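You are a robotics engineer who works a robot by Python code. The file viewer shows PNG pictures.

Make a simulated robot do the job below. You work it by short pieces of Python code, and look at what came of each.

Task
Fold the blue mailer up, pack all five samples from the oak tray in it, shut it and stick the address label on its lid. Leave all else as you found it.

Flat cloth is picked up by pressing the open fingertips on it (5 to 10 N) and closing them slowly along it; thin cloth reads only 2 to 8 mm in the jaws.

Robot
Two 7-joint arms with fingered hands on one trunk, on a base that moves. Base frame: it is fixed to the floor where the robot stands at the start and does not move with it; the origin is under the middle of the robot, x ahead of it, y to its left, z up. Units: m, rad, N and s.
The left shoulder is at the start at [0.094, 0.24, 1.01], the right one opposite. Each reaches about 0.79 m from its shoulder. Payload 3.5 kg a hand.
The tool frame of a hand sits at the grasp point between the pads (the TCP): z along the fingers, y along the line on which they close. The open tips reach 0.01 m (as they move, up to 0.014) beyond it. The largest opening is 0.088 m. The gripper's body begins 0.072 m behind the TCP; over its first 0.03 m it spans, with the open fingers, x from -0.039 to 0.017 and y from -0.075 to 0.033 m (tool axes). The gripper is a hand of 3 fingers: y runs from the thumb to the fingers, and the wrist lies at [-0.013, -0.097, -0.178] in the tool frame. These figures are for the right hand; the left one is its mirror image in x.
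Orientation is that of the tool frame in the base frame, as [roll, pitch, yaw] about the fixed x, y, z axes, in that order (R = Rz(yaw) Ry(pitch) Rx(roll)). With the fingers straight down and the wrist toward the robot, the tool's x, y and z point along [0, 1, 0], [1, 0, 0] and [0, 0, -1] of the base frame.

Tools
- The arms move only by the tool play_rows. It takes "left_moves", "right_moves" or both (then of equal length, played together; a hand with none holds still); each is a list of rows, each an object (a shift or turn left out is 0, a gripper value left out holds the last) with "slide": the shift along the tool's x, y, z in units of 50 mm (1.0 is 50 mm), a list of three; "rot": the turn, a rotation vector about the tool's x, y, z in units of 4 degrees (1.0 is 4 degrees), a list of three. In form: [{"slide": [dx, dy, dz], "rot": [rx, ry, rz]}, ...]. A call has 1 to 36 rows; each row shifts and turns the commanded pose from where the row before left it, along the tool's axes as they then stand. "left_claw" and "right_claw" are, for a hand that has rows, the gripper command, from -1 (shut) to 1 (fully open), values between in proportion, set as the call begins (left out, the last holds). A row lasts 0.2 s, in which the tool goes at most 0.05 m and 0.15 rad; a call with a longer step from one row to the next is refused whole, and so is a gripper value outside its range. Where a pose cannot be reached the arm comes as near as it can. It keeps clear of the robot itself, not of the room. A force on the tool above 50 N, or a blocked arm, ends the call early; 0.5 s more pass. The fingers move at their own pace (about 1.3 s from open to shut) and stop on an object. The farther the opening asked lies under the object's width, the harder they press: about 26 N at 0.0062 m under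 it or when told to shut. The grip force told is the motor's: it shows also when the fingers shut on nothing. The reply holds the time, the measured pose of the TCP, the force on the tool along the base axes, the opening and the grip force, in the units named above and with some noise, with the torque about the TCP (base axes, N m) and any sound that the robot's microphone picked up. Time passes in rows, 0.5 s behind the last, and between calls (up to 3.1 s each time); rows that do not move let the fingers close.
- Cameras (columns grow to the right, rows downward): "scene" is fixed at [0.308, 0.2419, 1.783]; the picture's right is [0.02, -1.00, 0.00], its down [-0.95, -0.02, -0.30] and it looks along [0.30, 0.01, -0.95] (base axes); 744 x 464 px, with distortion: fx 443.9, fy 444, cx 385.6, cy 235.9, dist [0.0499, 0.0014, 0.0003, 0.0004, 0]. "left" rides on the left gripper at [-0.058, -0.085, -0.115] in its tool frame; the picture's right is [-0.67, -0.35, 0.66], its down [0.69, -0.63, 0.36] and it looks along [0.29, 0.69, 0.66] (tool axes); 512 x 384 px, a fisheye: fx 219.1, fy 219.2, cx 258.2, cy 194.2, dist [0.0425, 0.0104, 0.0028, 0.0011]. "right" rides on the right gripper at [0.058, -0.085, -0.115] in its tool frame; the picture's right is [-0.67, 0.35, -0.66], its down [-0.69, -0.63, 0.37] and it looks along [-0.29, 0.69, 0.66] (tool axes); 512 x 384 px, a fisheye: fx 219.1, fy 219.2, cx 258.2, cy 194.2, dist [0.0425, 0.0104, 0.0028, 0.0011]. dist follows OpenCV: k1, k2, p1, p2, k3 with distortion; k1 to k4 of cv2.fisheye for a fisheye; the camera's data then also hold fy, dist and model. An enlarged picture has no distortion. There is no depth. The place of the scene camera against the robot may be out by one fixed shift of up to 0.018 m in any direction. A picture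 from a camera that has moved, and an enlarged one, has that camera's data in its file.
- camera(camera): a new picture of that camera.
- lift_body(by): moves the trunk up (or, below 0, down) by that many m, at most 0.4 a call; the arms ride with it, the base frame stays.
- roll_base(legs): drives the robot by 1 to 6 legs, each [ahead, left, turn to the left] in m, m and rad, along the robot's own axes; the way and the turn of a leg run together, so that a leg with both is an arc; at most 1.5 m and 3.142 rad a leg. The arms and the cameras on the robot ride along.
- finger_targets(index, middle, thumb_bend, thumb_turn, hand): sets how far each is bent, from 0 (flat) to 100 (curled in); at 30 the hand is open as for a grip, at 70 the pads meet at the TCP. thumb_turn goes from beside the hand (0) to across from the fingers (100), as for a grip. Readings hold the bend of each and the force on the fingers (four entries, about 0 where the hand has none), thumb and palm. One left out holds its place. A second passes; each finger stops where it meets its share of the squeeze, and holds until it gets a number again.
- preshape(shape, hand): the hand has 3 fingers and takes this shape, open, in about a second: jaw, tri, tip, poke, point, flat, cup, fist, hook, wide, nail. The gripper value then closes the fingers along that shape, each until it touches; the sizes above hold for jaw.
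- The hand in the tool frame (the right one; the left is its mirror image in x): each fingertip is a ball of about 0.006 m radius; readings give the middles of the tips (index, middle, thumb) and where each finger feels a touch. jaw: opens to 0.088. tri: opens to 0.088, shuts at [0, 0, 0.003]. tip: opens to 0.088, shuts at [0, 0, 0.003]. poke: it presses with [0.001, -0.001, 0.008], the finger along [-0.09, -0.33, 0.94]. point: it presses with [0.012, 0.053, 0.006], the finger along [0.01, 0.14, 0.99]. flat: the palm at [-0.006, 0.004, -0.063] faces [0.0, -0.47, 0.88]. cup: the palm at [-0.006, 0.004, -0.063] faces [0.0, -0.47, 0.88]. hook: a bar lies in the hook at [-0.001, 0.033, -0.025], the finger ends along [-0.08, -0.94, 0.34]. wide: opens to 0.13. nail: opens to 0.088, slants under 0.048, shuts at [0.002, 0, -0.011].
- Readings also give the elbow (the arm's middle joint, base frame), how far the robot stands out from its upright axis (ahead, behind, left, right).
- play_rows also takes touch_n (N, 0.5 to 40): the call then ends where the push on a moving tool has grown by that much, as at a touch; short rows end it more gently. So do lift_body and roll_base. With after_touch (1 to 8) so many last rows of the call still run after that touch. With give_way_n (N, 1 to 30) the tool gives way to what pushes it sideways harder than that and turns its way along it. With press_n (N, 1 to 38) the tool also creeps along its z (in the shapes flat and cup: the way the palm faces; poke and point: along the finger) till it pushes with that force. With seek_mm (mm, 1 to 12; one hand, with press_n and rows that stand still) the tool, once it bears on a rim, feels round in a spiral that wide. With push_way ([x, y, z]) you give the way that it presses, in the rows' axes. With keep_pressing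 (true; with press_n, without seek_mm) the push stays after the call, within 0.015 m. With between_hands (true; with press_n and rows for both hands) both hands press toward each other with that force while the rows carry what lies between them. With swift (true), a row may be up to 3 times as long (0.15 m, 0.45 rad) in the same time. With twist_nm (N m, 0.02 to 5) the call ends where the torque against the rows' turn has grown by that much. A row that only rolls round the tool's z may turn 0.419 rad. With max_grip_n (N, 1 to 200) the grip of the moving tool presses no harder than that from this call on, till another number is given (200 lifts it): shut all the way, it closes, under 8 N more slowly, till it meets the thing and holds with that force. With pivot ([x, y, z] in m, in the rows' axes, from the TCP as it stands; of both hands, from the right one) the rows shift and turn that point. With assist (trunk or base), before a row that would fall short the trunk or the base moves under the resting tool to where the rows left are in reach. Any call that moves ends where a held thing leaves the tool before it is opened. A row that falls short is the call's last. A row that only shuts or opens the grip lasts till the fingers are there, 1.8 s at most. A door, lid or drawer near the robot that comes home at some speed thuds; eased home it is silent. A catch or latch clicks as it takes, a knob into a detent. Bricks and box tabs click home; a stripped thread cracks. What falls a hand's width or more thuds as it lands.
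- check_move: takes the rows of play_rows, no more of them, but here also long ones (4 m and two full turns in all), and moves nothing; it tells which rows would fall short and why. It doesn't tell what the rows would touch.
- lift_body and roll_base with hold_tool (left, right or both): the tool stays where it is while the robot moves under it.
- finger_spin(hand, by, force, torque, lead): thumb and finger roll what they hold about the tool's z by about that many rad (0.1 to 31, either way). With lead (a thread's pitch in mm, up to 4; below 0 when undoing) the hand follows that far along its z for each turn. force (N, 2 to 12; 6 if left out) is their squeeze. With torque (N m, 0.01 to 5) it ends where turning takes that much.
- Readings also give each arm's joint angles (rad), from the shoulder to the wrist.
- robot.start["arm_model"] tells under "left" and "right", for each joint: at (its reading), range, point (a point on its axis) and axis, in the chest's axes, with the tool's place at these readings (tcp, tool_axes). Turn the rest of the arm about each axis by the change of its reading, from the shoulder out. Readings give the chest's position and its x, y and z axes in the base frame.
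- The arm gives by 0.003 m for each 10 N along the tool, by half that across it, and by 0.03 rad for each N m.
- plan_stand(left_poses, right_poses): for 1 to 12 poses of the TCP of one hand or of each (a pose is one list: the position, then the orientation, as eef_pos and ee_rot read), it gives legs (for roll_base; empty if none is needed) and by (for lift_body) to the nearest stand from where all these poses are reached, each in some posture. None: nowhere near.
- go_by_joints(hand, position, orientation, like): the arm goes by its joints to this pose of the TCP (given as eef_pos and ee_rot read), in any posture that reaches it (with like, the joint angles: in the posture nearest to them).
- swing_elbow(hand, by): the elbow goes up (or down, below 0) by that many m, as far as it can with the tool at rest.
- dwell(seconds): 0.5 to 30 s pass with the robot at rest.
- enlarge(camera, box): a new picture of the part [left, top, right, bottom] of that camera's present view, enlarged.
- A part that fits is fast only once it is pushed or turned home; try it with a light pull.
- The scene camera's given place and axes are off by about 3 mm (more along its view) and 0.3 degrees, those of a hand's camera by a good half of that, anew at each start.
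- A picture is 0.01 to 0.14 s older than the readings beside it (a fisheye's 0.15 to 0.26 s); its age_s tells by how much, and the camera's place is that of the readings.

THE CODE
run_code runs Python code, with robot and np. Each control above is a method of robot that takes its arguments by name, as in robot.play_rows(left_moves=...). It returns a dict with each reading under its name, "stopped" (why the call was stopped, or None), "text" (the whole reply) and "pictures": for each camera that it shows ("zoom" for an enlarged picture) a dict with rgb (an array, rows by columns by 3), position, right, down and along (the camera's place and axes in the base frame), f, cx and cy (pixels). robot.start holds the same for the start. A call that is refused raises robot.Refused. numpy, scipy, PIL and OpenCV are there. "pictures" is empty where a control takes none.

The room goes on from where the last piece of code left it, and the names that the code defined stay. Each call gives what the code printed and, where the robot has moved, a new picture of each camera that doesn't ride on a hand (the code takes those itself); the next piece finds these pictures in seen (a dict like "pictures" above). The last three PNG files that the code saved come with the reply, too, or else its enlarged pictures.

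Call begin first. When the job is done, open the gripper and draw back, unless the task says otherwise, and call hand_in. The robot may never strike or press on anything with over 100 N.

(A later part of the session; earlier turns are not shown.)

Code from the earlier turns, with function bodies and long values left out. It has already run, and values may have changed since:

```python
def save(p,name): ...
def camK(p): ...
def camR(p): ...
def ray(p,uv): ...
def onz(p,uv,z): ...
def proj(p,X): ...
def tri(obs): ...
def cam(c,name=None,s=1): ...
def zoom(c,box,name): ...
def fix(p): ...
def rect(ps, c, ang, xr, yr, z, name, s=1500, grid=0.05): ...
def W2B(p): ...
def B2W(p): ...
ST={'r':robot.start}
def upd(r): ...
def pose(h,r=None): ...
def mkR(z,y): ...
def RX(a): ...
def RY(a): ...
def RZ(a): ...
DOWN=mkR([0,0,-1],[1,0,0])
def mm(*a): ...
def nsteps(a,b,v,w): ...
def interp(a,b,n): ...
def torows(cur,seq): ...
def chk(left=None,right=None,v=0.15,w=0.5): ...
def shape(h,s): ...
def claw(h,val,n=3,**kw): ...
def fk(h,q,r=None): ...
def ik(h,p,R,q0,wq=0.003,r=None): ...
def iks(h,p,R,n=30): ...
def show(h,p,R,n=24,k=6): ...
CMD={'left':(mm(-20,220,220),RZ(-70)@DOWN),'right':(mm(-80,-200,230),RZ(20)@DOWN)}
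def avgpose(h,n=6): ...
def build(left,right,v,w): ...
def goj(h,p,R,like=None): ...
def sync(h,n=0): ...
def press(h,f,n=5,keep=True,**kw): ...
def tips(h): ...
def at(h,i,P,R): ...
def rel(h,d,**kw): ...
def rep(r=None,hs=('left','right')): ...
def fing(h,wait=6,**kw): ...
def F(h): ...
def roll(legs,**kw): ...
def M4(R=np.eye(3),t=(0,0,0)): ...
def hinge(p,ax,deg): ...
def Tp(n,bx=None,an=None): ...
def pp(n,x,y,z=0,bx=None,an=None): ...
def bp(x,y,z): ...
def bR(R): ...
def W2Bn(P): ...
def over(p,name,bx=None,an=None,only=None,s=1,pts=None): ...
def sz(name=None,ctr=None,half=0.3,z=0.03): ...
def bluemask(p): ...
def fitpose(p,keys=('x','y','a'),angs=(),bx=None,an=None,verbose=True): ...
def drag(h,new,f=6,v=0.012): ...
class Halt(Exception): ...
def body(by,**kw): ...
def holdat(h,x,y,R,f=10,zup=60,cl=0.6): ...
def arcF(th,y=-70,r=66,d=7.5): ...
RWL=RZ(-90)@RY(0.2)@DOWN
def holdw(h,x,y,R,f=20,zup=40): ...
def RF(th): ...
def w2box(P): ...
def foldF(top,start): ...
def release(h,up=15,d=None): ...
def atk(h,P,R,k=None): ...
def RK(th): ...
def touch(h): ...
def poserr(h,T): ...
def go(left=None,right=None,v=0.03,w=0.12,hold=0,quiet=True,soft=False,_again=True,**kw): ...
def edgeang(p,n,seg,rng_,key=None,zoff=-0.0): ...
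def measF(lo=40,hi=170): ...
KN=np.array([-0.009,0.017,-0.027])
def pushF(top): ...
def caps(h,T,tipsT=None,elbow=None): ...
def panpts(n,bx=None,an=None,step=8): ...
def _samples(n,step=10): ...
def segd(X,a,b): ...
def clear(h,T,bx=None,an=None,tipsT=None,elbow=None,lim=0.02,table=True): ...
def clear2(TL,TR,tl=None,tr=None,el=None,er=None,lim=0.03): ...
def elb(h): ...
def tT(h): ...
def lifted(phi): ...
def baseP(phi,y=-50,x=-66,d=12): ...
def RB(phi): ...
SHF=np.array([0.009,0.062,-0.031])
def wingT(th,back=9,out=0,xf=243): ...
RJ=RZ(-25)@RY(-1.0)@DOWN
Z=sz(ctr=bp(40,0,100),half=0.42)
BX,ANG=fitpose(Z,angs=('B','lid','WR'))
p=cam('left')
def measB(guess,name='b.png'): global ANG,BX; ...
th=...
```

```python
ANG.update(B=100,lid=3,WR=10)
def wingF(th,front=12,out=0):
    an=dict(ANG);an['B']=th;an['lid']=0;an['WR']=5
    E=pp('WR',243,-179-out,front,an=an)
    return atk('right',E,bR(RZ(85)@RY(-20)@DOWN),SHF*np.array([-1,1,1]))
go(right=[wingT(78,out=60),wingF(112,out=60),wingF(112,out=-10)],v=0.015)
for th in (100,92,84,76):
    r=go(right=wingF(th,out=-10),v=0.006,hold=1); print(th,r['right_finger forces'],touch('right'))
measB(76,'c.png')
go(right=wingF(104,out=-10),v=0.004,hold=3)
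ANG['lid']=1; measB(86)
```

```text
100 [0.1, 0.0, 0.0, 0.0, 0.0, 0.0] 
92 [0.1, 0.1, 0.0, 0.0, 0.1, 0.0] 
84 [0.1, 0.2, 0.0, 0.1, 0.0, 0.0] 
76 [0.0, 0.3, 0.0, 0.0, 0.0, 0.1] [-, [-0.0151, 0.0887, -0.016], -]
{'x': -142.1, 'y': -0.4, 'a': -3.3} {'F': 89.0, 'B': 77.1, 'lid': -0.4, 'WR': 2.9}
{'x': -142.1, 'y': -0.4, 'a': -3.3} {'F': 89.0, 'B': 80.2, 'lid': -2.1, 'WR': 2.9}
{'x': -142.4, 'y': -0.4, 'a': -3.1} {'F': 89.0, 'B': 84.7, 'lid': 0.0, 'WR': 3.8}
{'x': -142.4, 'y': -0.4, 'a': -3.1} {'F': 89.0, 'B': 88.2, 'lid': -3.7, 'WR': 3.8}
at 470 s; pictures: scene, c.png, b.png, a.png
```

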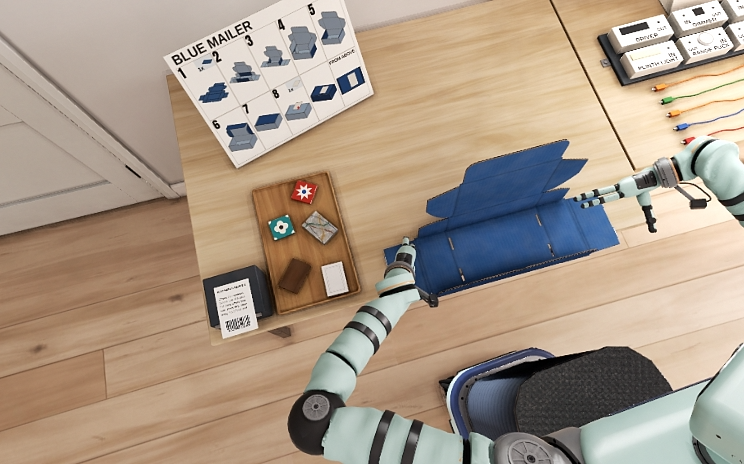

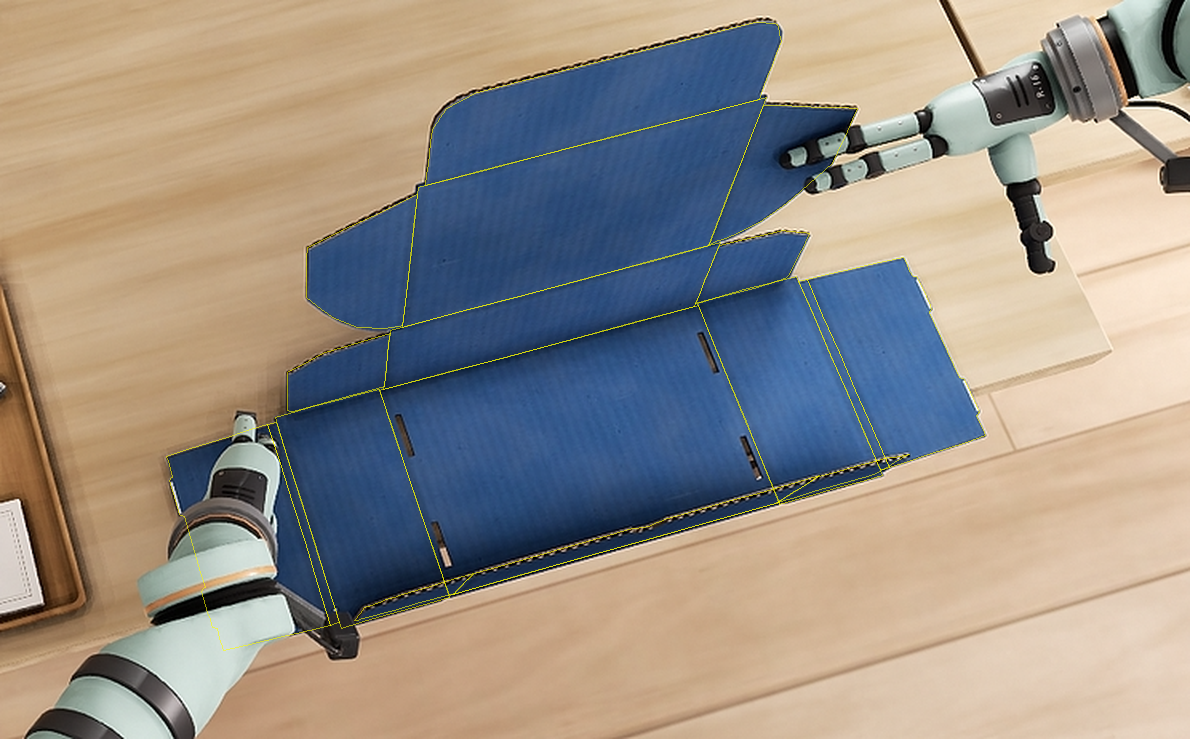

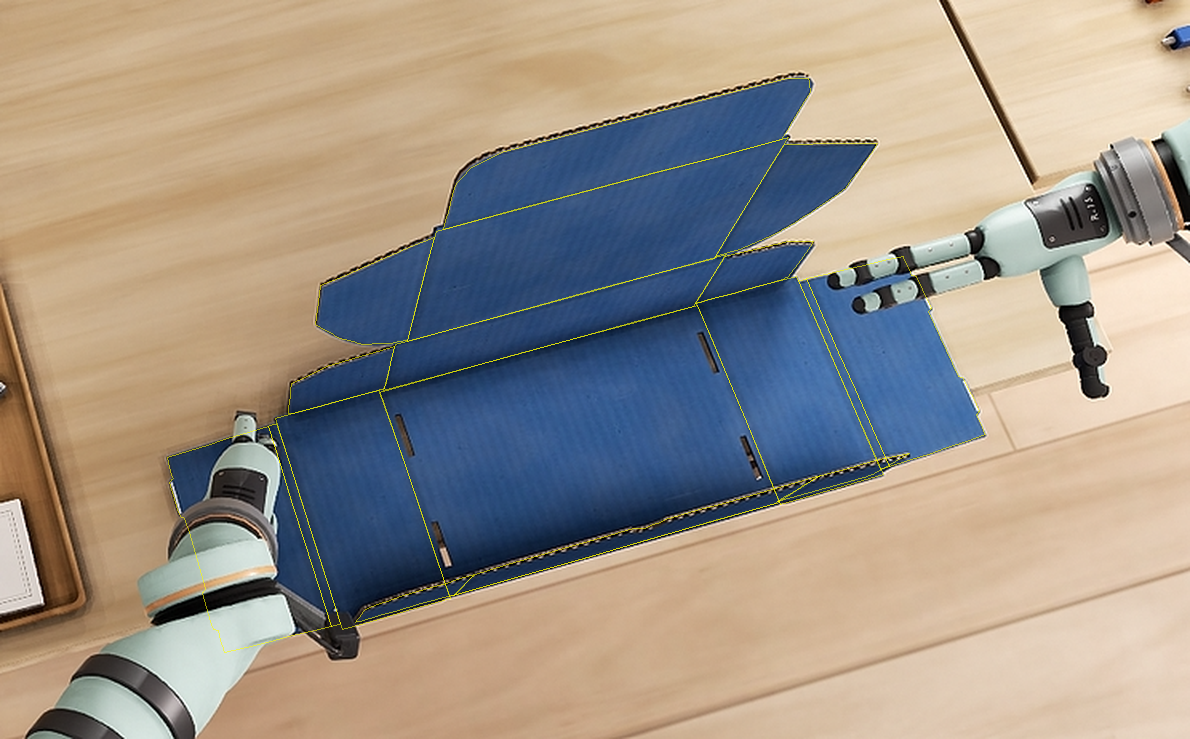

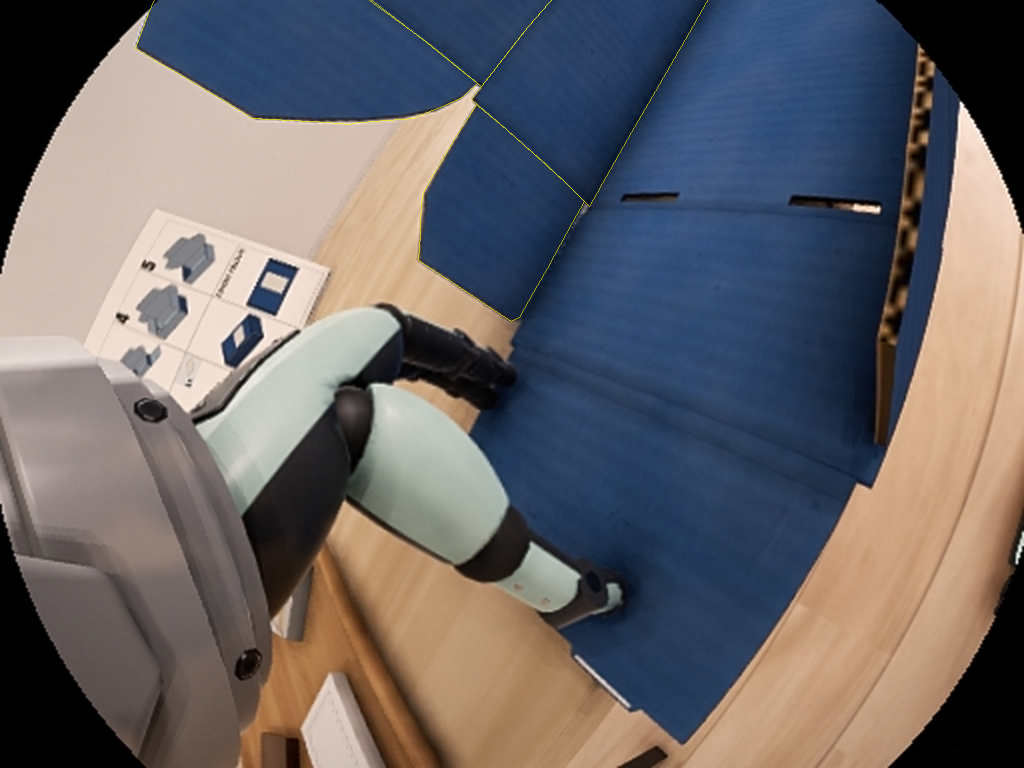

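```python
go(right=(CMD['right'][0]+mm(0,-70,0),None))
release('left',30)
go(left=(bp(5,240,60),bR(RWL)),v=0.02); shape('left','wide')
print(clear('left',(bp(5,35,-5),bR(RWL)),None,None,None,elb('left')+mm(0,-80,0),table=False))
holdw('left',5,35,RWL,zup=50)
fing('right',index=100,middle=100)
def earT(h,w_,phi,r=58,z=36,d=10.5):
    s=1 if h=='left' else -1; t=np.radians(phi); sx=-1 if w_=='F' else 1
    # hinge at (sx*77, s*119); ear runs outward at 0 and toward the other wall at 90
    u=np.array([-sx*np.sin(t),s*np.cos(t)]); n=np.array([sx*np.cos(t),s*np.sin(t)])
    P=np.array([sx*77.5,s*119])+r*u+d*n
    yaw=np.interp(phi,[0,90,125],[40,85,100]) if w_=='F' else np.interp(phi,[0,60,125],[108,95,70])
    k=KN.copy()
    if w_=='B': k[0]=np.interp(phi,[0,70,110],[0.008,0.003,-0.009])
    else: k[0]=np.interp(phi,[60,120],[-0.009,-0.002])
    return atk(h,bp(P[0],P[1],z),bR(RZ(-s*yaw)@RY(-32)@DOWN),k)
for w_,key in (('F','FeR'),('B','BeR')):
    for phi in (0,20,45,70,95,125):
        an=dict(ANG); an['FeR']=90; an[key]=phi
        print(w_,phi,clear('right',earT('right',w_,phi),None,an,[[0.004,0.017,-0.027],[-0.009,0.017,-0.027],tT('right')[2]],lim=0.012),clear2(pose('left'),earT('right',w_,phi),tT('left'),tT('right')))
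chk(right=[(bp(-60,-290,110),bR(RZ(60)@RY(-25)@DOWN)),earT('right','F',0,r=100,d=30,z=60),earT('right','F',0,d=25)]+[earT('right','F',p_) for p_ in range(0,126,25)]+[earT('right','F',70,r=140),earT('right','B',0,r=140,d=25),earT('right','B',0,d=25)]+[earT('right','B',p_) for p_ in range(0,126,25)])
```

```text
[(20, 'cam', 'F')]
t 485.7 
 l p=[-136.8   35.    -4.5] z=[ 0.01 -0.02 -1.  ] y=[-0.06 -1.    0.02] F=[ 0.6  3.6 20.1] w=0.1301 gf=0.1 ff=[0.1, 12.8, 0.0, 0.0, 7.6, 0.1]
  left_touch: [-, [0.0084, 0.0765, -0.0073], [0.0003, -0.0711, -0.0086]]
right [100.0, 100.0, 35.0, 4.0] [[0.0043, -0.0047, -0.0489], [-0.0087, -0.006, -0.0483], [0.0902, -0.0238, -0.0672]]
F 0 [(3, 'middle', 'FeR'), (11, 'index', 'FeR'), (11, 'palm', 'FeR')] []
F 20 [(3, 'middle', 'FeR'), (10, 'index', 'FeR')] []
F 45 [(3, 'middle', 'FeR'), (7, 'index', 'FeR')] []
F 70 [(3, 'middle', 'FeR'), (5, 'index', 'FeR')] []
F 95 [(2, 'index', 'FeR'), (3, 'middle', 'FeR')] []
F 125 [(1, 'index', 'FeR'), (6, 'middle', 'FeR')] []
B 0 [(3, 'palm', 'BeR'), (4, 'index', 'BeR')] []
B 20 [(3, 'index', 'BeR'), (6, 'palm', 'BeR')] []
B 45 [(2, 'index', 'BeR'), (9, 'middle', 'BeR'), (9, 'palm', 'BeR')] []
B 70 [(3, 'index', 'BeR'), (6, 'middle', 'BeR')] []
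B 95 [(3, 'index', 'BeR'), (5, 'middle', 'BeR'), (9, 'index', 'FeR')] []
B 125 [(-7, 'palm', 'FeR'), (-7, 'thumb', 'F'), (-7, 'thumb', 'FeR'), (5, 'middle', 'BeR'), (7, 'index', 'BeR'), (11, 'index', 'FeR')] []
right hand would fall short: row 12, 13, 14 (row 12: the arm is stretched; short by 0.027 m and 0.14 rad; another posture of the arm reaches the last pose; with assist the robot looks for a place from which the rows are in reach)
right fingertips at the last pose, as now bent (base frame): [[0.656, -0.158, 0.764], [0.668, -0.159, 0.763], [0.568, -0.18, 0.77]]
at 491 s; pictures: scene
```

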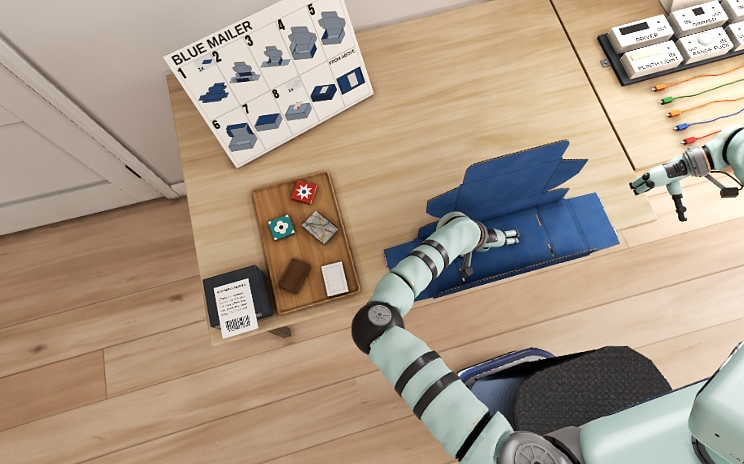

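```python
def earT(h,w_,phi,r=58,z=36,d=10.5):
    s=1 if h=='left' else -1; t=np.radians(phi); sx=-1 if w_=='F' else 1
    u=np.array([-sx*np.sin(t),s*np.cos(t)]); n=np.array([sx*np.cos(t),s*np.sin(t)])
    P=np.array([sx*77.5,s*119])+r*u+d*n
    yaw=np.interp(phi,[0,90,125],[40,85,100]) if w_=='F' else np.interp(phi,[0,60,125],[96,92,88])
    k=KN.copy()
    if w_=='B': k[0]=np.interp(phi,[0,70,110],[0.008,0.003,-0.009])
    else: k[0]=np.interp(phi,[60,120],[-0.009,-0.002])
    return atk(h,bp(P[0],P[1],z),bR(RZ(-s*yaw)@RY(-32 if w_=='F' else -20)@DOWN),k)
def measE(key,guess,name='b.png'):
    s=1 if key[-1]=='L' else -1
    Z=sz(ctr=bp(0,s*120,50),half=0.17)
    seg=[(-153,s*124),(-150,s*165)] if key[0]=='F' else [(152,s*124),(149,s*165)]
    a=edgeang(Z,key,seg,(guess-22,guess+22)); ANG[key]=a[0]; print(key,a)
    if name: over(Z,name,s=1.4)
    return Z
def foldear(h,w_,top=124,start=0):
    key=w_+'e'+h[0].upper()
    for a,b in ((start,45),(45,90),(90,top)):
        if b<=start: continue
        r=go(**{h:[earT(h,w_,p_) for p_ in np.linspace(max(a,start),b,5)]},v=0.008,w=0.06,hold=1); print(b,r[h+'_finger forces'],np.round(F(h),1),touch(h))
        if np.linalg.norm(F(h))>6: raise Halt('force')
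    measE(key,top,'c.png')
    go(**{h:[earT(h,w_,p_) for p_ in np.linspace(top-8,72,5)]+[earT(h,w_,72,d=45)]},v=0.008,w=0.06,hold=2)
    measE(key,90)
go(right=[(bp(-60,-290,110),bR(RZ(60)@RY(-25)@DOWN)),earT('right','F',0,r=100,d=30,z=60),earT('right','F',0,d=25)],v=0.025)
foldear('right','F')
```

```text
45 [0.0, 0.7, 0.0, 0.1, 0.0, 0.0] [-1.1 -0.7 -0.5] [-, [-0.0129, 0.0199, -0.0237], -]
90 [0.7, 0.2, 0.0, 0.0, 0.0, 0.1] [-0.3  0.7 -0.5] [[0.0069, 0.0238, -0.025], -, -]
124 [0.8, 0.0, 0.1, 0.1, 0.0, 0.1] [-0.4 -0.7 -0.7] [[0.0101, 0.019, -0.0259], -, -]
FeR (124.5, 2.7)
FeR (82.5, 6.3)
at 508 s; pictures: scene, c.png, b.png
```

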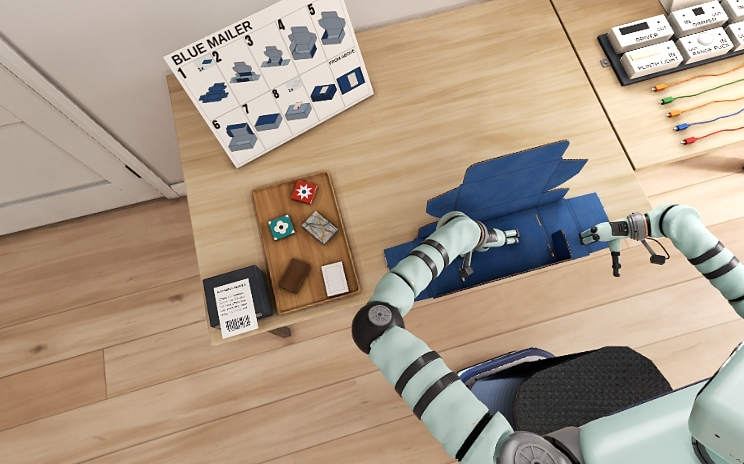

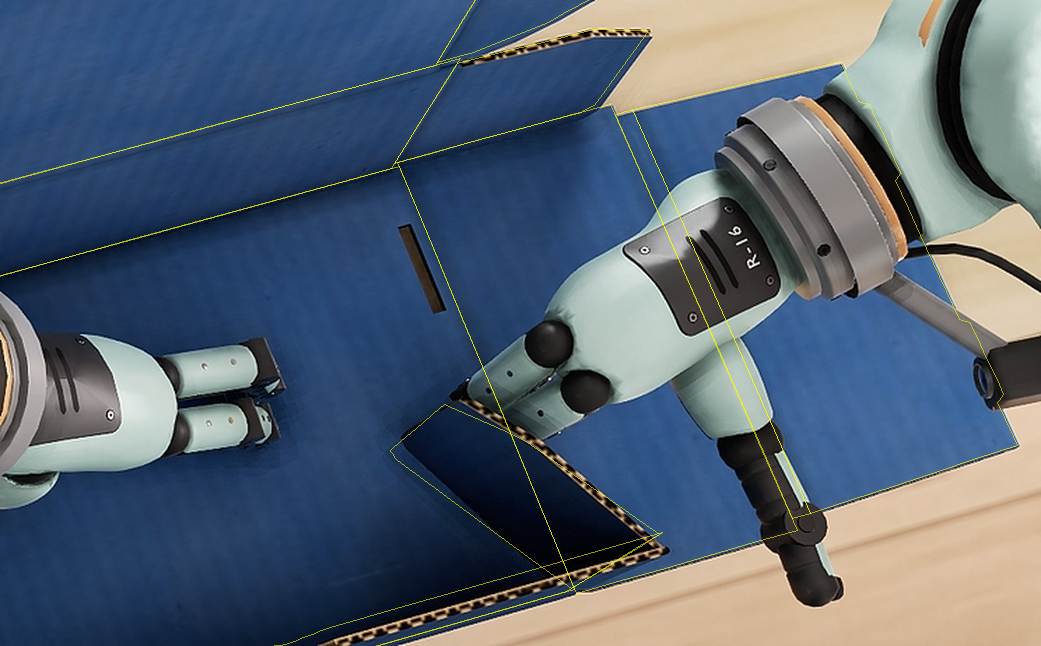

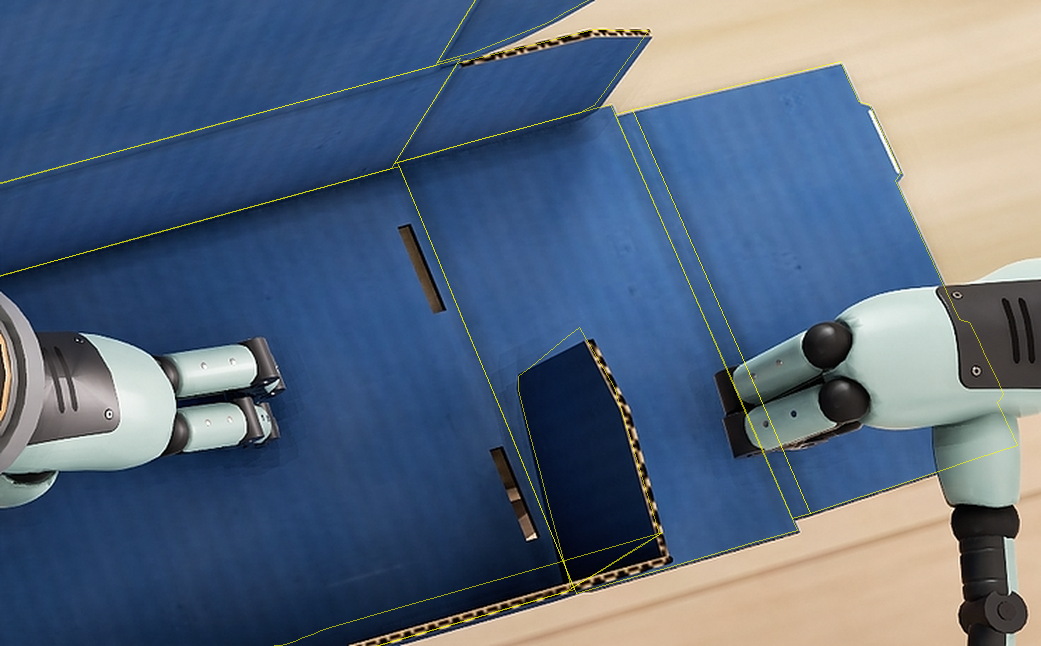

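```python
print(measF(70,110)[0])
go(right=earT('right','F',75),v=0.01)
foldear('right','F',top=136,start=75)
print(measF(70,110)[0])
```

```text
(83.0, 13.5)
90 [0.0, 0.1, 0.1, 0.0, 0.1, 0.0] [-0.1  0.1  0.3] 
136 [1.4, 0.0, 0.1, 0.0, 0.1, 0.0] [ 0.8 -1.4  0.8] [[0.007, 0.0227, -0.0257], -, -]
FeR (136.0, 5.5)
FeR (94.5, 7.0)
(82.0, 15.1)
at 518 s; pictures: scene, c.png, b.png
```

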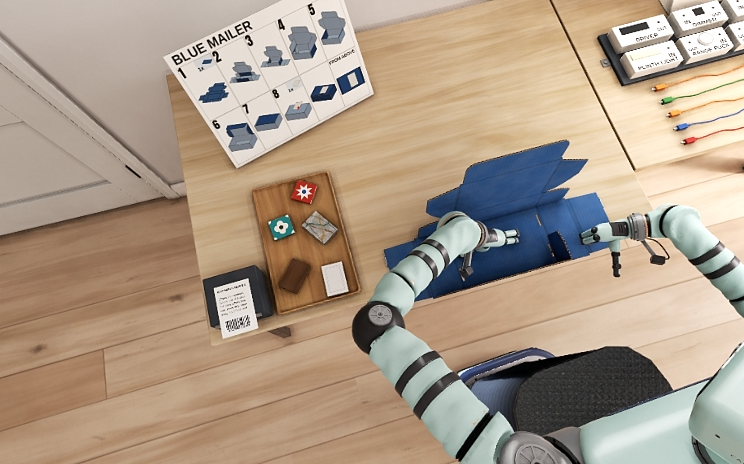

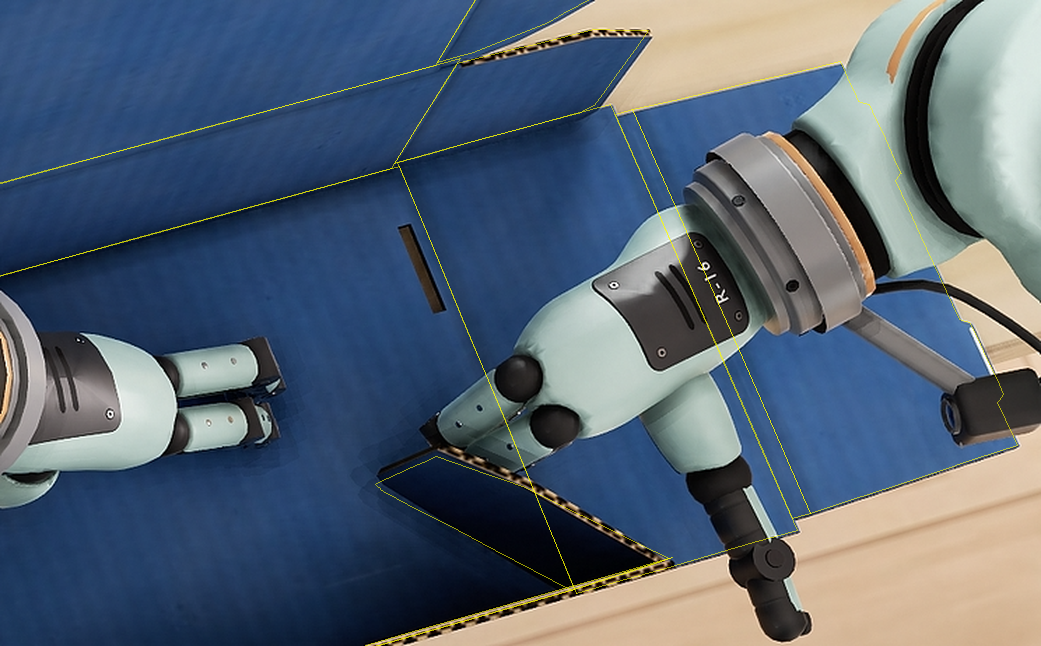

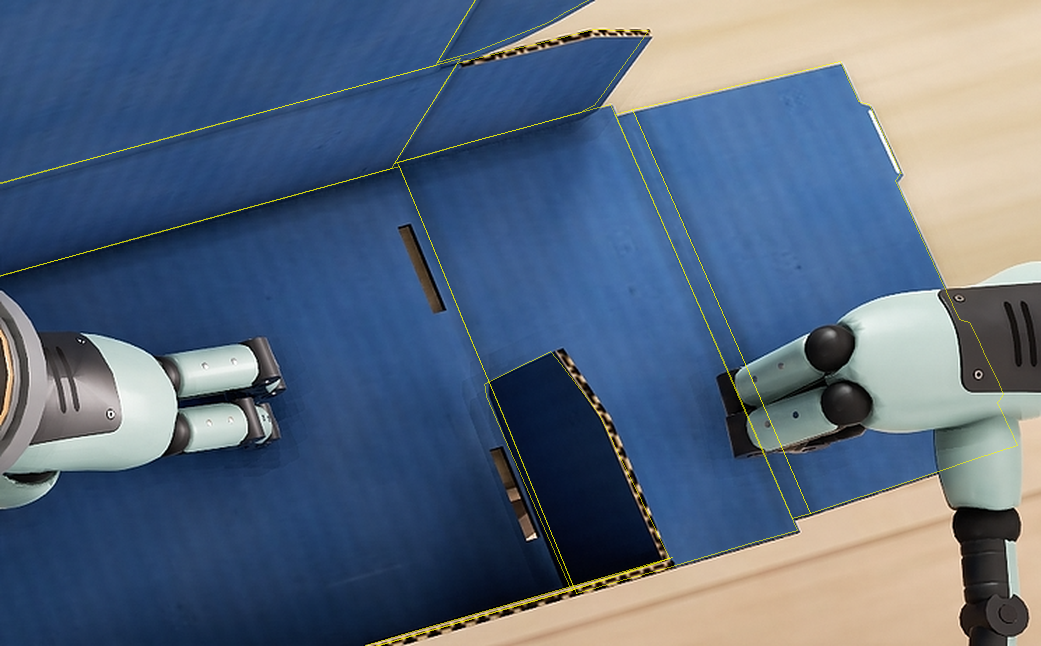

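```python
for phi in (0,20,45,70,95,120,134):
    an=dict(ANG); an['BeR']=phi; an['B']=90
    print(phi,clear('right',earT('right','B',phi,r=60),None,an,[[0.004,0.017,-0.027],[-0.009,0.017,-0.027],tT('right')[2]],lim=0.012))
appE=[earT('right','B',80,r=80,d=100),earT('right','B',0,r=110,d=28),earT('right','B',0,r=60,d=25)]
chk(right=appE+[earT('right','B',p_) for p_ in range(0,136,27)])
```

```text
0 [(4, 'palm', 'BeR'), (6, 'index', 'BeR')]
20 [(6, 'index', 'BeR'), (7, 'palm', 'BeR')]
45 [(4, 'index', 'BeR'), (8, 'palm', 'BeR')]
70 [(2, 'index', 'BeR'), (7, 'middle', 'BeR'), (8, 'palm', 'BeR')]
95 [(3, 'middle', 'BeR'), (4, 'index', 'BeR'), (7, 'palm', 'BeR')]
120 [(3, 'middle', 'BeR'), (6, 'palm', 'FeR'), (7, 'palm', 'BeR'), (8, 'index', 'BeR')]
134 [(2, 'middle', 'BeR'), (6, 'palm', 'BeR'), (6, 'thumb', 'FeR'), (9, 'thumb', 'F'), (11, 'index', 'BeR')]
every row is in reach
right fingertips at the last pose, as now bent (base frame): [[0.666, -0.149, 0.768], [0.683, -0.149, 0.767], [0.589, -0.194, 0.778]]
at 518 s; pictures: scene
```

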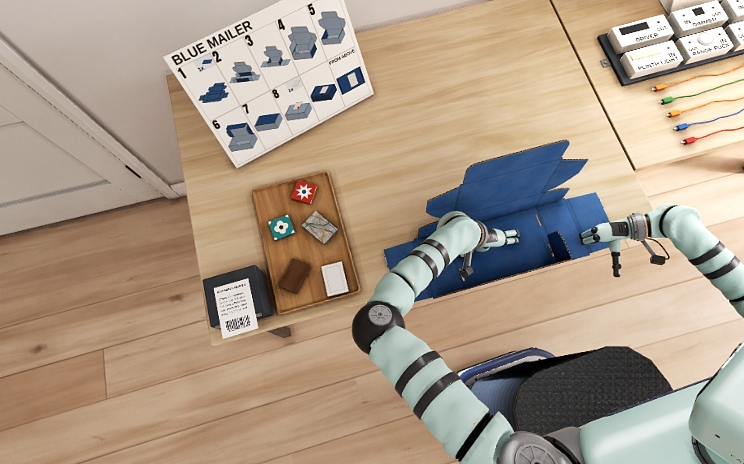

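```python
go(right=appE,v=0.02)
foldear('right','B',top=134)
Z=sz(ctr=bp(20,0,110),half=0.42); b,a=fitpose(Z,keys=(),angs=('B',)); ANG['B']=a['B']; print(measF(70,110)[0]); measE('BeR',90)
cam('right','a.png',2)
```

```text
45 [2.1, 0.0, 0.0, 0.1, 0.0, 0.0] [ 1.  -0.2 -1. ] [[0.0155, 0.023, -0.0272], -, -]
90 [0.7, 0.0, 0.1, 0.0, 0.1, 0.0] [ 0.7 -0.8  0.7] [[0.0099, 0.0288, -0.0261], -, -]
134 [0.0, 1.0, 0.0, 0.0, 0.0, 0.0] [-0.8 -1.2  0.5] [-, [-0.0117, 0.02, -0.0257], -]
BeR (120.0, 8.6)
BeR (90.5, 5.0)
{'x': -142.4, 'y': -0.4, 'a': -3.1} {'F': 82.0, 'B': 90.8, 'lid': 0.0, 'WR': 3.8, 'FeR': 94.5, 'BeR': 90.5}
(82.0, 16.3)
BeR (87.5, 5.9)
at 533 s; pictures: scene, c.png, b.png, a.png
```

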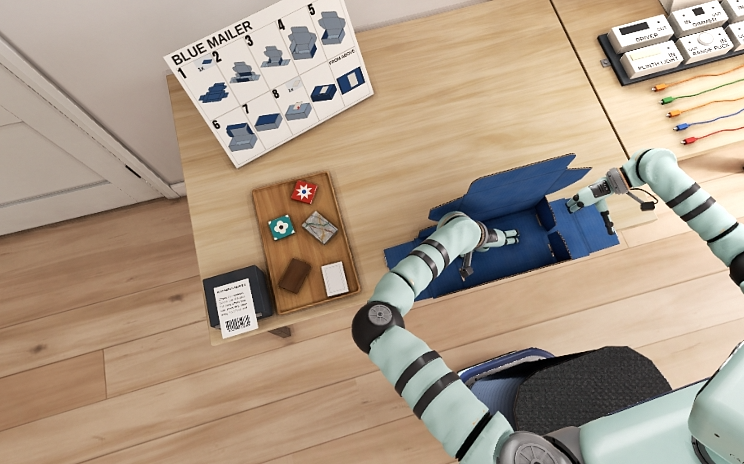

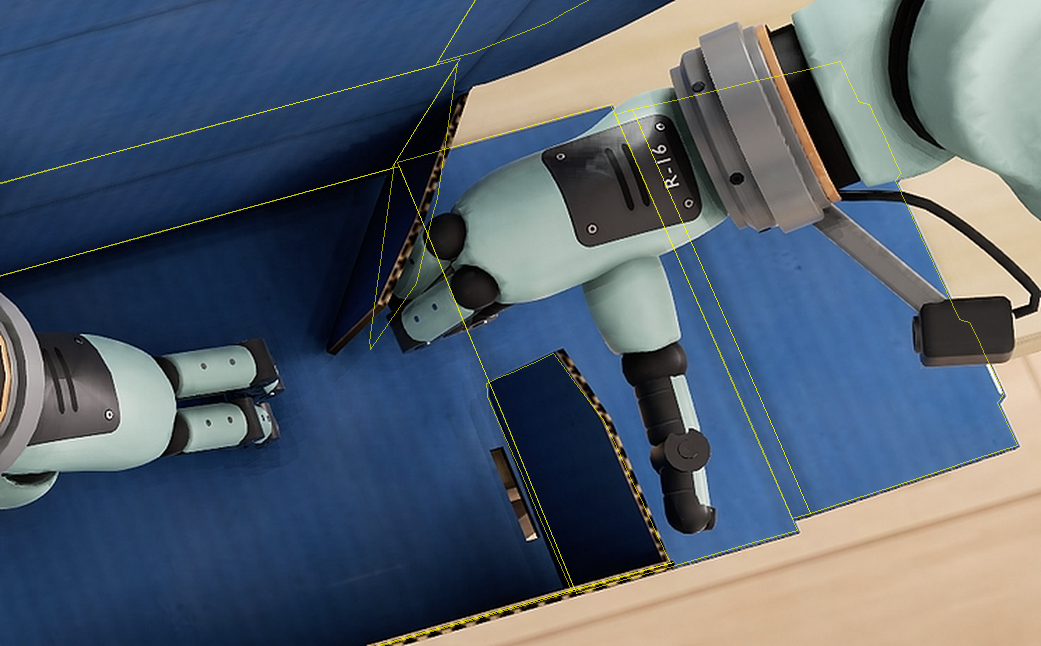

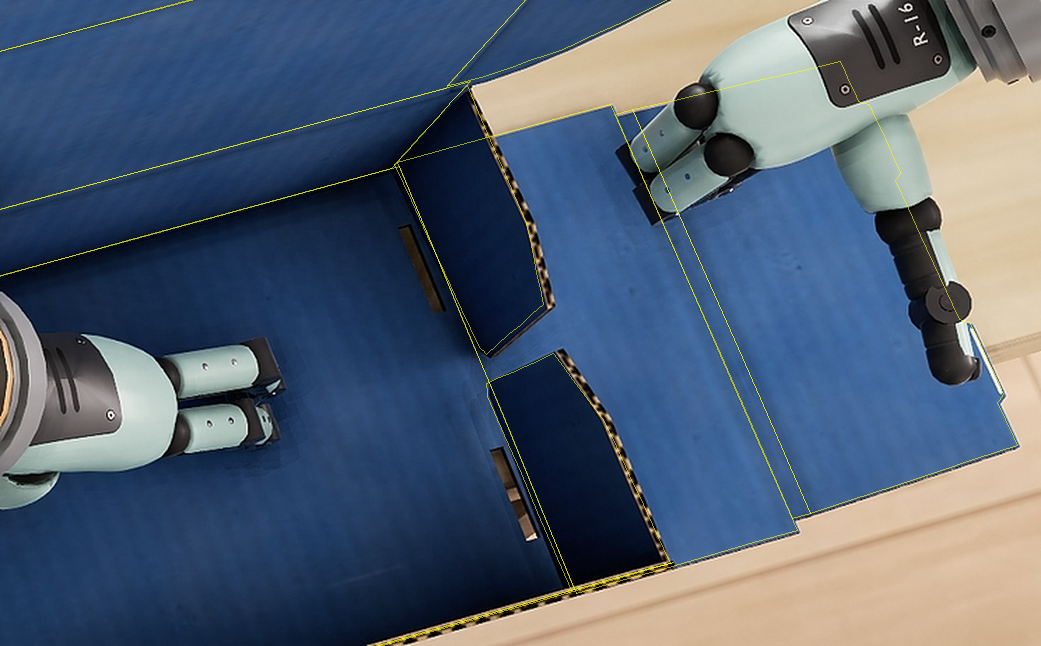

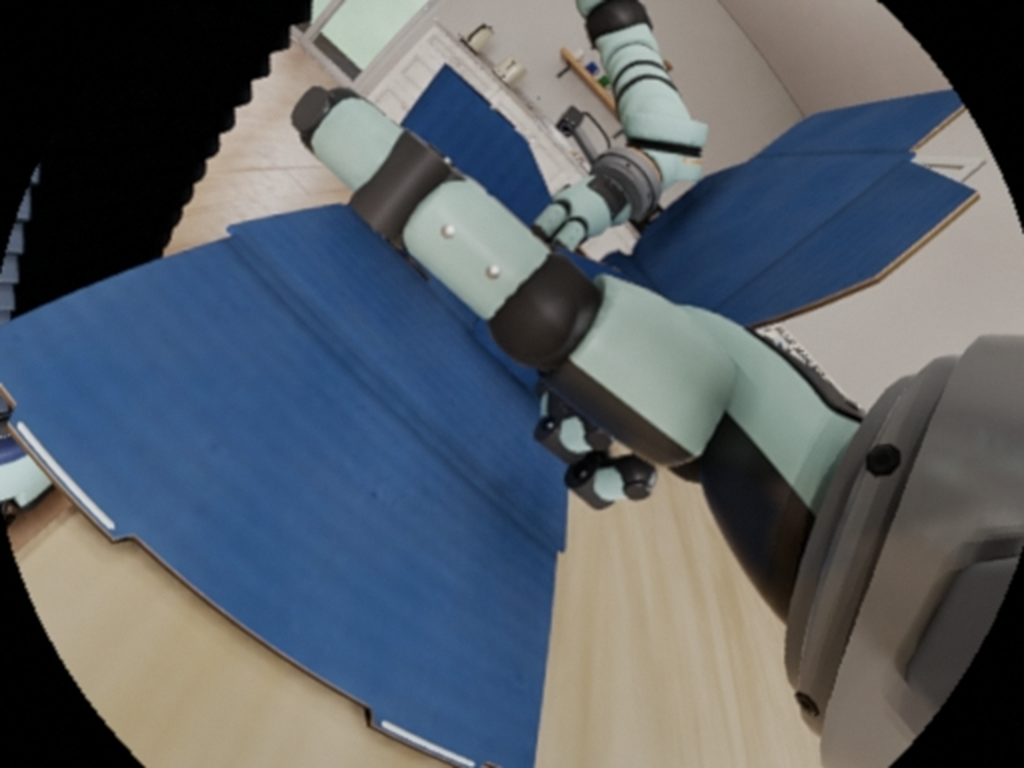

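```python
go(right=earT('right','B',78),v=0.01)
foldear('right','B',top=140,start=78)
```

```text
90 [0.0, 0.0, 0.0, 0.1, 0.0, 0.0] [ 0.8 -0.3  0.3] 
140 [0.0, 1.0, 0.1, 0.0, 0.1, 0.0] [-0.1 -1.9  0.6] [-, [-0.013, 0.0269, -0.0445], -]
BeR (135.5, 3.3)
BeR (93.5, 5.1)
at 542 s; pictures: scene, c.png, b.png
```

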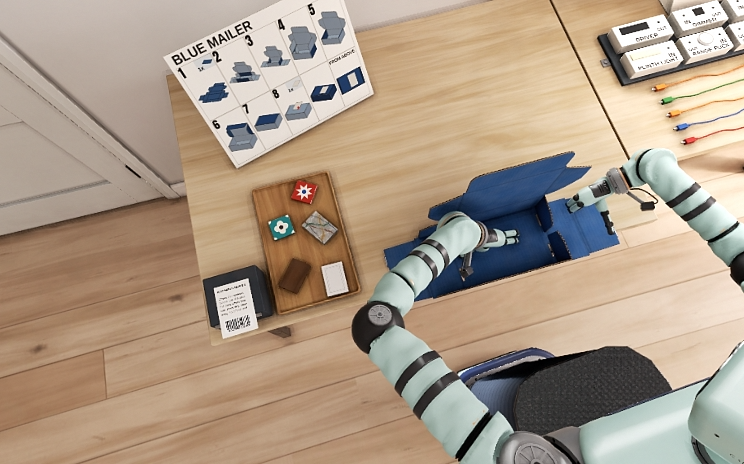

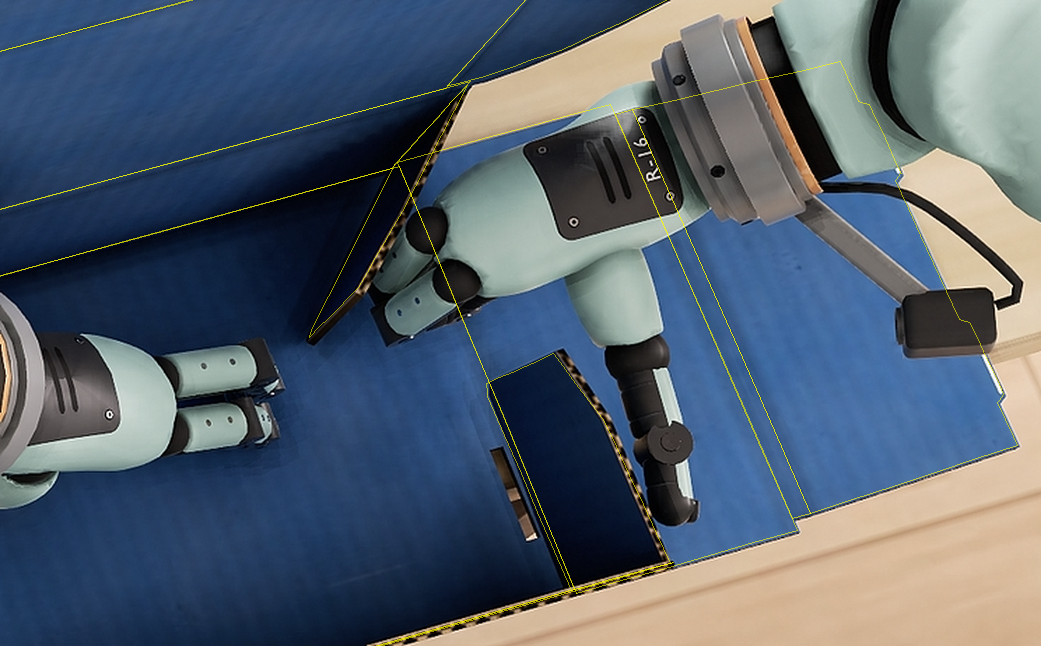

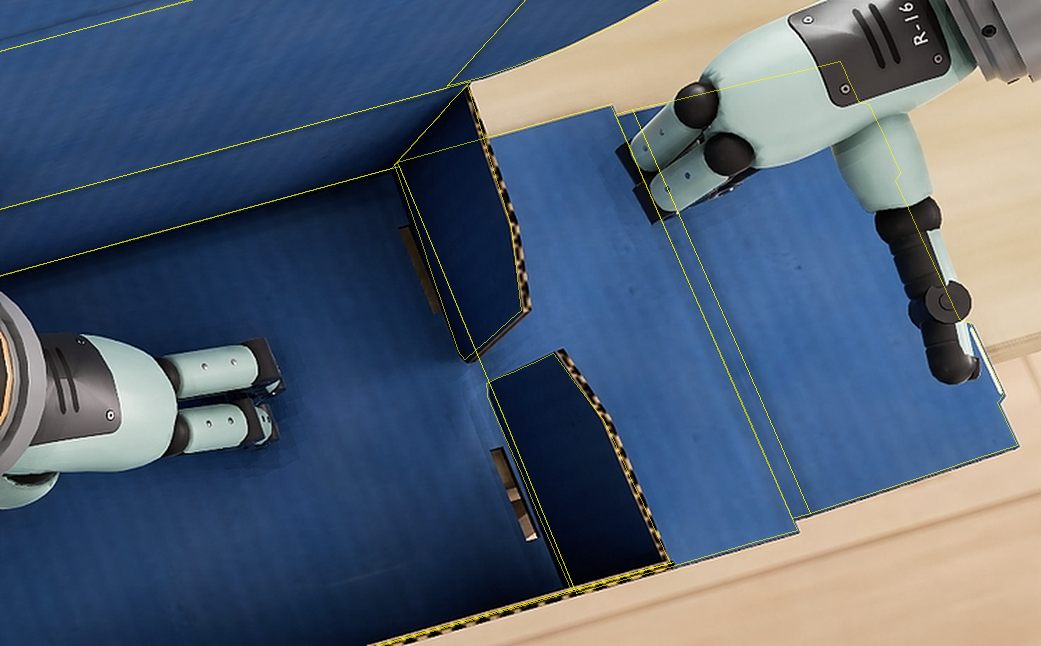

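```python
RWR=RZ(90)@RY(0.2)@DOWN
go(right=[(CMD['right'][0]+mm(-25,-45,20),None),(bp(0,-240,115),bR(RWR))],v=0.02)
shape('right','wide')
release('left',20)
go(left=[(bp(0,35,110),bR(RWL)),(bp(0,230,120),None)],v=0.025)
go(left=(bp(-50,270,110),bR(RZ(-70)@RY(-20)@DOWN)))
shape('left','fist'); fing('left',thumb_bend=30,thumb_turn=0)
print(clear('right',(bp(3,-22,-5),bR(RWR)),None,None,tT('right'),None,table=False))
go(right=(bp(3,-22,115),bR(RWR)))
holdw('right',3,-22,RWR,zup=40)
Z=sz(ctr=bp(20,0,60),half=0.42); BX,_=fitpose(Z); over(Z,'b.png',s=1.6)
appL=[earT('left','F',0,r=100,d=30,z=60),earT('left','F',0,d=25)]
chk(left=appL+[earT('left','F',p_) for p_ in range(0,136,27)]+[earT('left','F',72,d=45),earT('left','B',80,r=80,d=100),earT('left','B',0,r=110,d=28),earT('left','B',0,r=60,d=25)]+[earT('left','B',p_) for p_ in range(0,141,28)])
```

```text
left [100.0, 100.0, 30.0, 1.0] [[-0.0049, -0.0048, -0.0491], [0.0075, -0.0061, -0.0484], [-0.091, -0.0248, -0.0675]]
[(-4, 'middle', 'base'), (-3, 'thumb', 'base'), (-2, 'index', 'base'), (12, 'cam', 'FeR'), (14, 'thumb', 'BeR'), (16, 'wrist', 'WR'), (17, 'thumb', 'FeR'), (17, 'wrist', 'lid')]
t 563.6 
 r p=[-140.2  -24.5   -4.2] z=[ 0.    0.01 -1.  ] y=[0.06 1.   0.01] F=[-1.5 -3.8 20.5] w=0.1289 gf=0.1 ff=[1.0, 12.6, 0.0, 0.0, 7.5, 0.0]
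  right_touch: [[0.0047, 0.0698, -0.007], [-0.0084, 0.0768, -0.0073], [0.0008, -0.0711, -0.0091]]
{'x': -139.7, 'y': -0.7, 'a': -3.0} {'F': 82.0, 'B': 90.8, 'lid': 0.0, 'WR': 3.8, 'FeR': 94.5, 'BeR': 93.5}
left hand would fall short: row 12, 13 (row 12: the arm is stretched; short by 0.021 m and 0.017 rad; another posture of the arm reaches the last pose; with assist the robot looks for a place from which the rows are in reach)
left fingertips at the last pose, as now bent (base frame): [[0.606, 0.068, 0.768], [0.618, 0.073, 0.767], [0.517, 0.062, 0.779]]
at 564 s; pictures: scene, b.png
```

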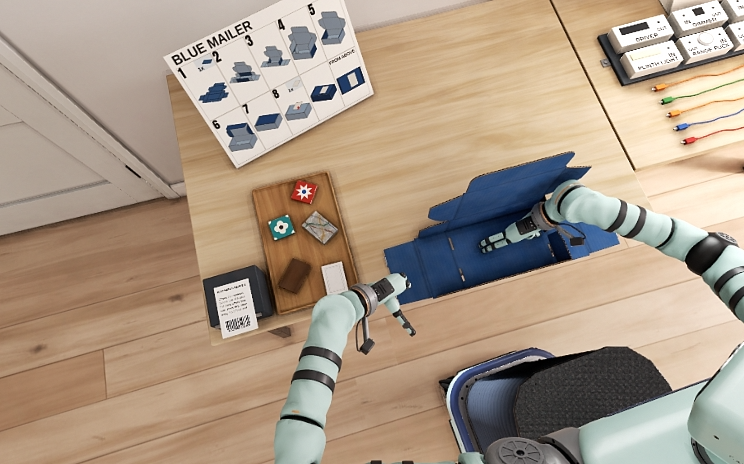

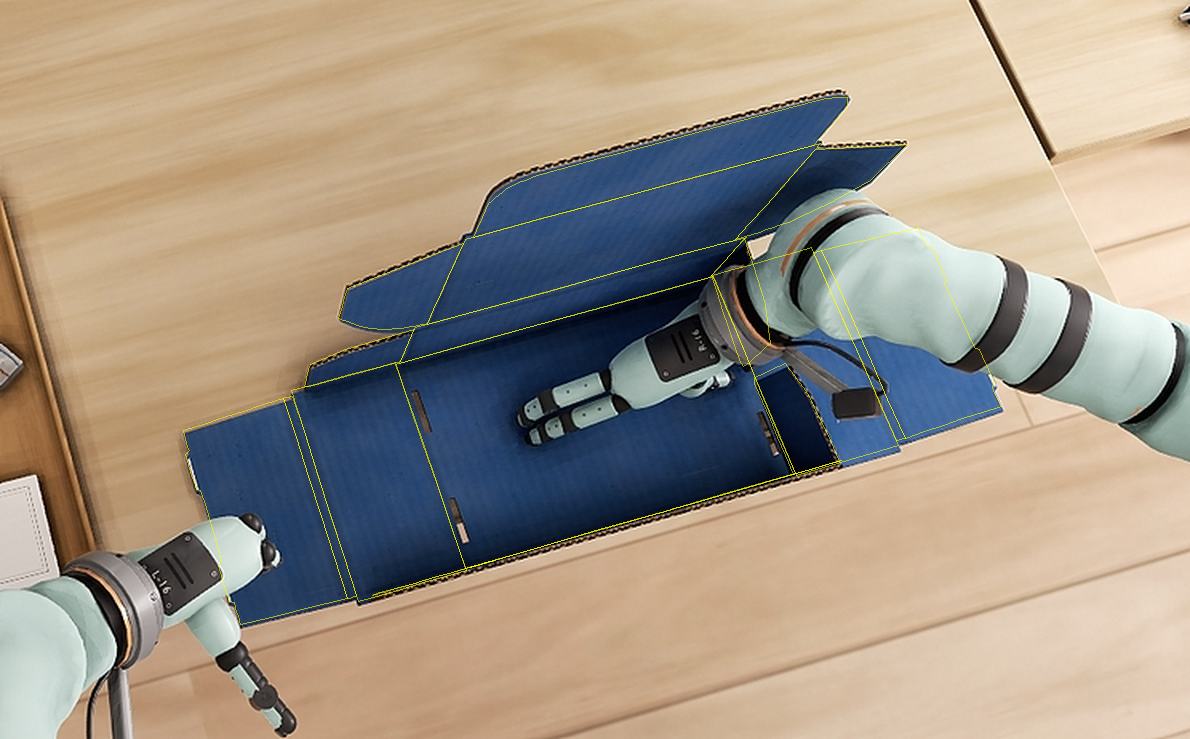

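```python
BX.update(x=-0.142,y=-0.0004,a=-3.1)
go(left=appL,v=0.02)
foldear('left','F',top=135)
print(measF(70,110)[0])
cam('left','a.png',2)
```

```text
45 [0.1, 0.8, 0.0, 0.0, 0.0, 0.1] [-1.   1.  -0.3] [-, [0.0112, 0.0239, -0.0229], -]
90 [0.0, 0.7, 0.0, 0.0, 0.0, 0.0] [0.1 1.5 0.5] [-, [0.0078, 0.0246, -0.0217], -]
135 [1.1, 0.0, 0.0, 0.1, 0.1, 0.0] [0.6 1.6 0.1] [[-0.0102, 0.022, -0.0258], -, -]
FeL (125.5, 3.6)
FeL (88.5, 8.1)
(85.0, 11.8)
at 577 s; pictures: scene, c.png, b.png, a.png
```

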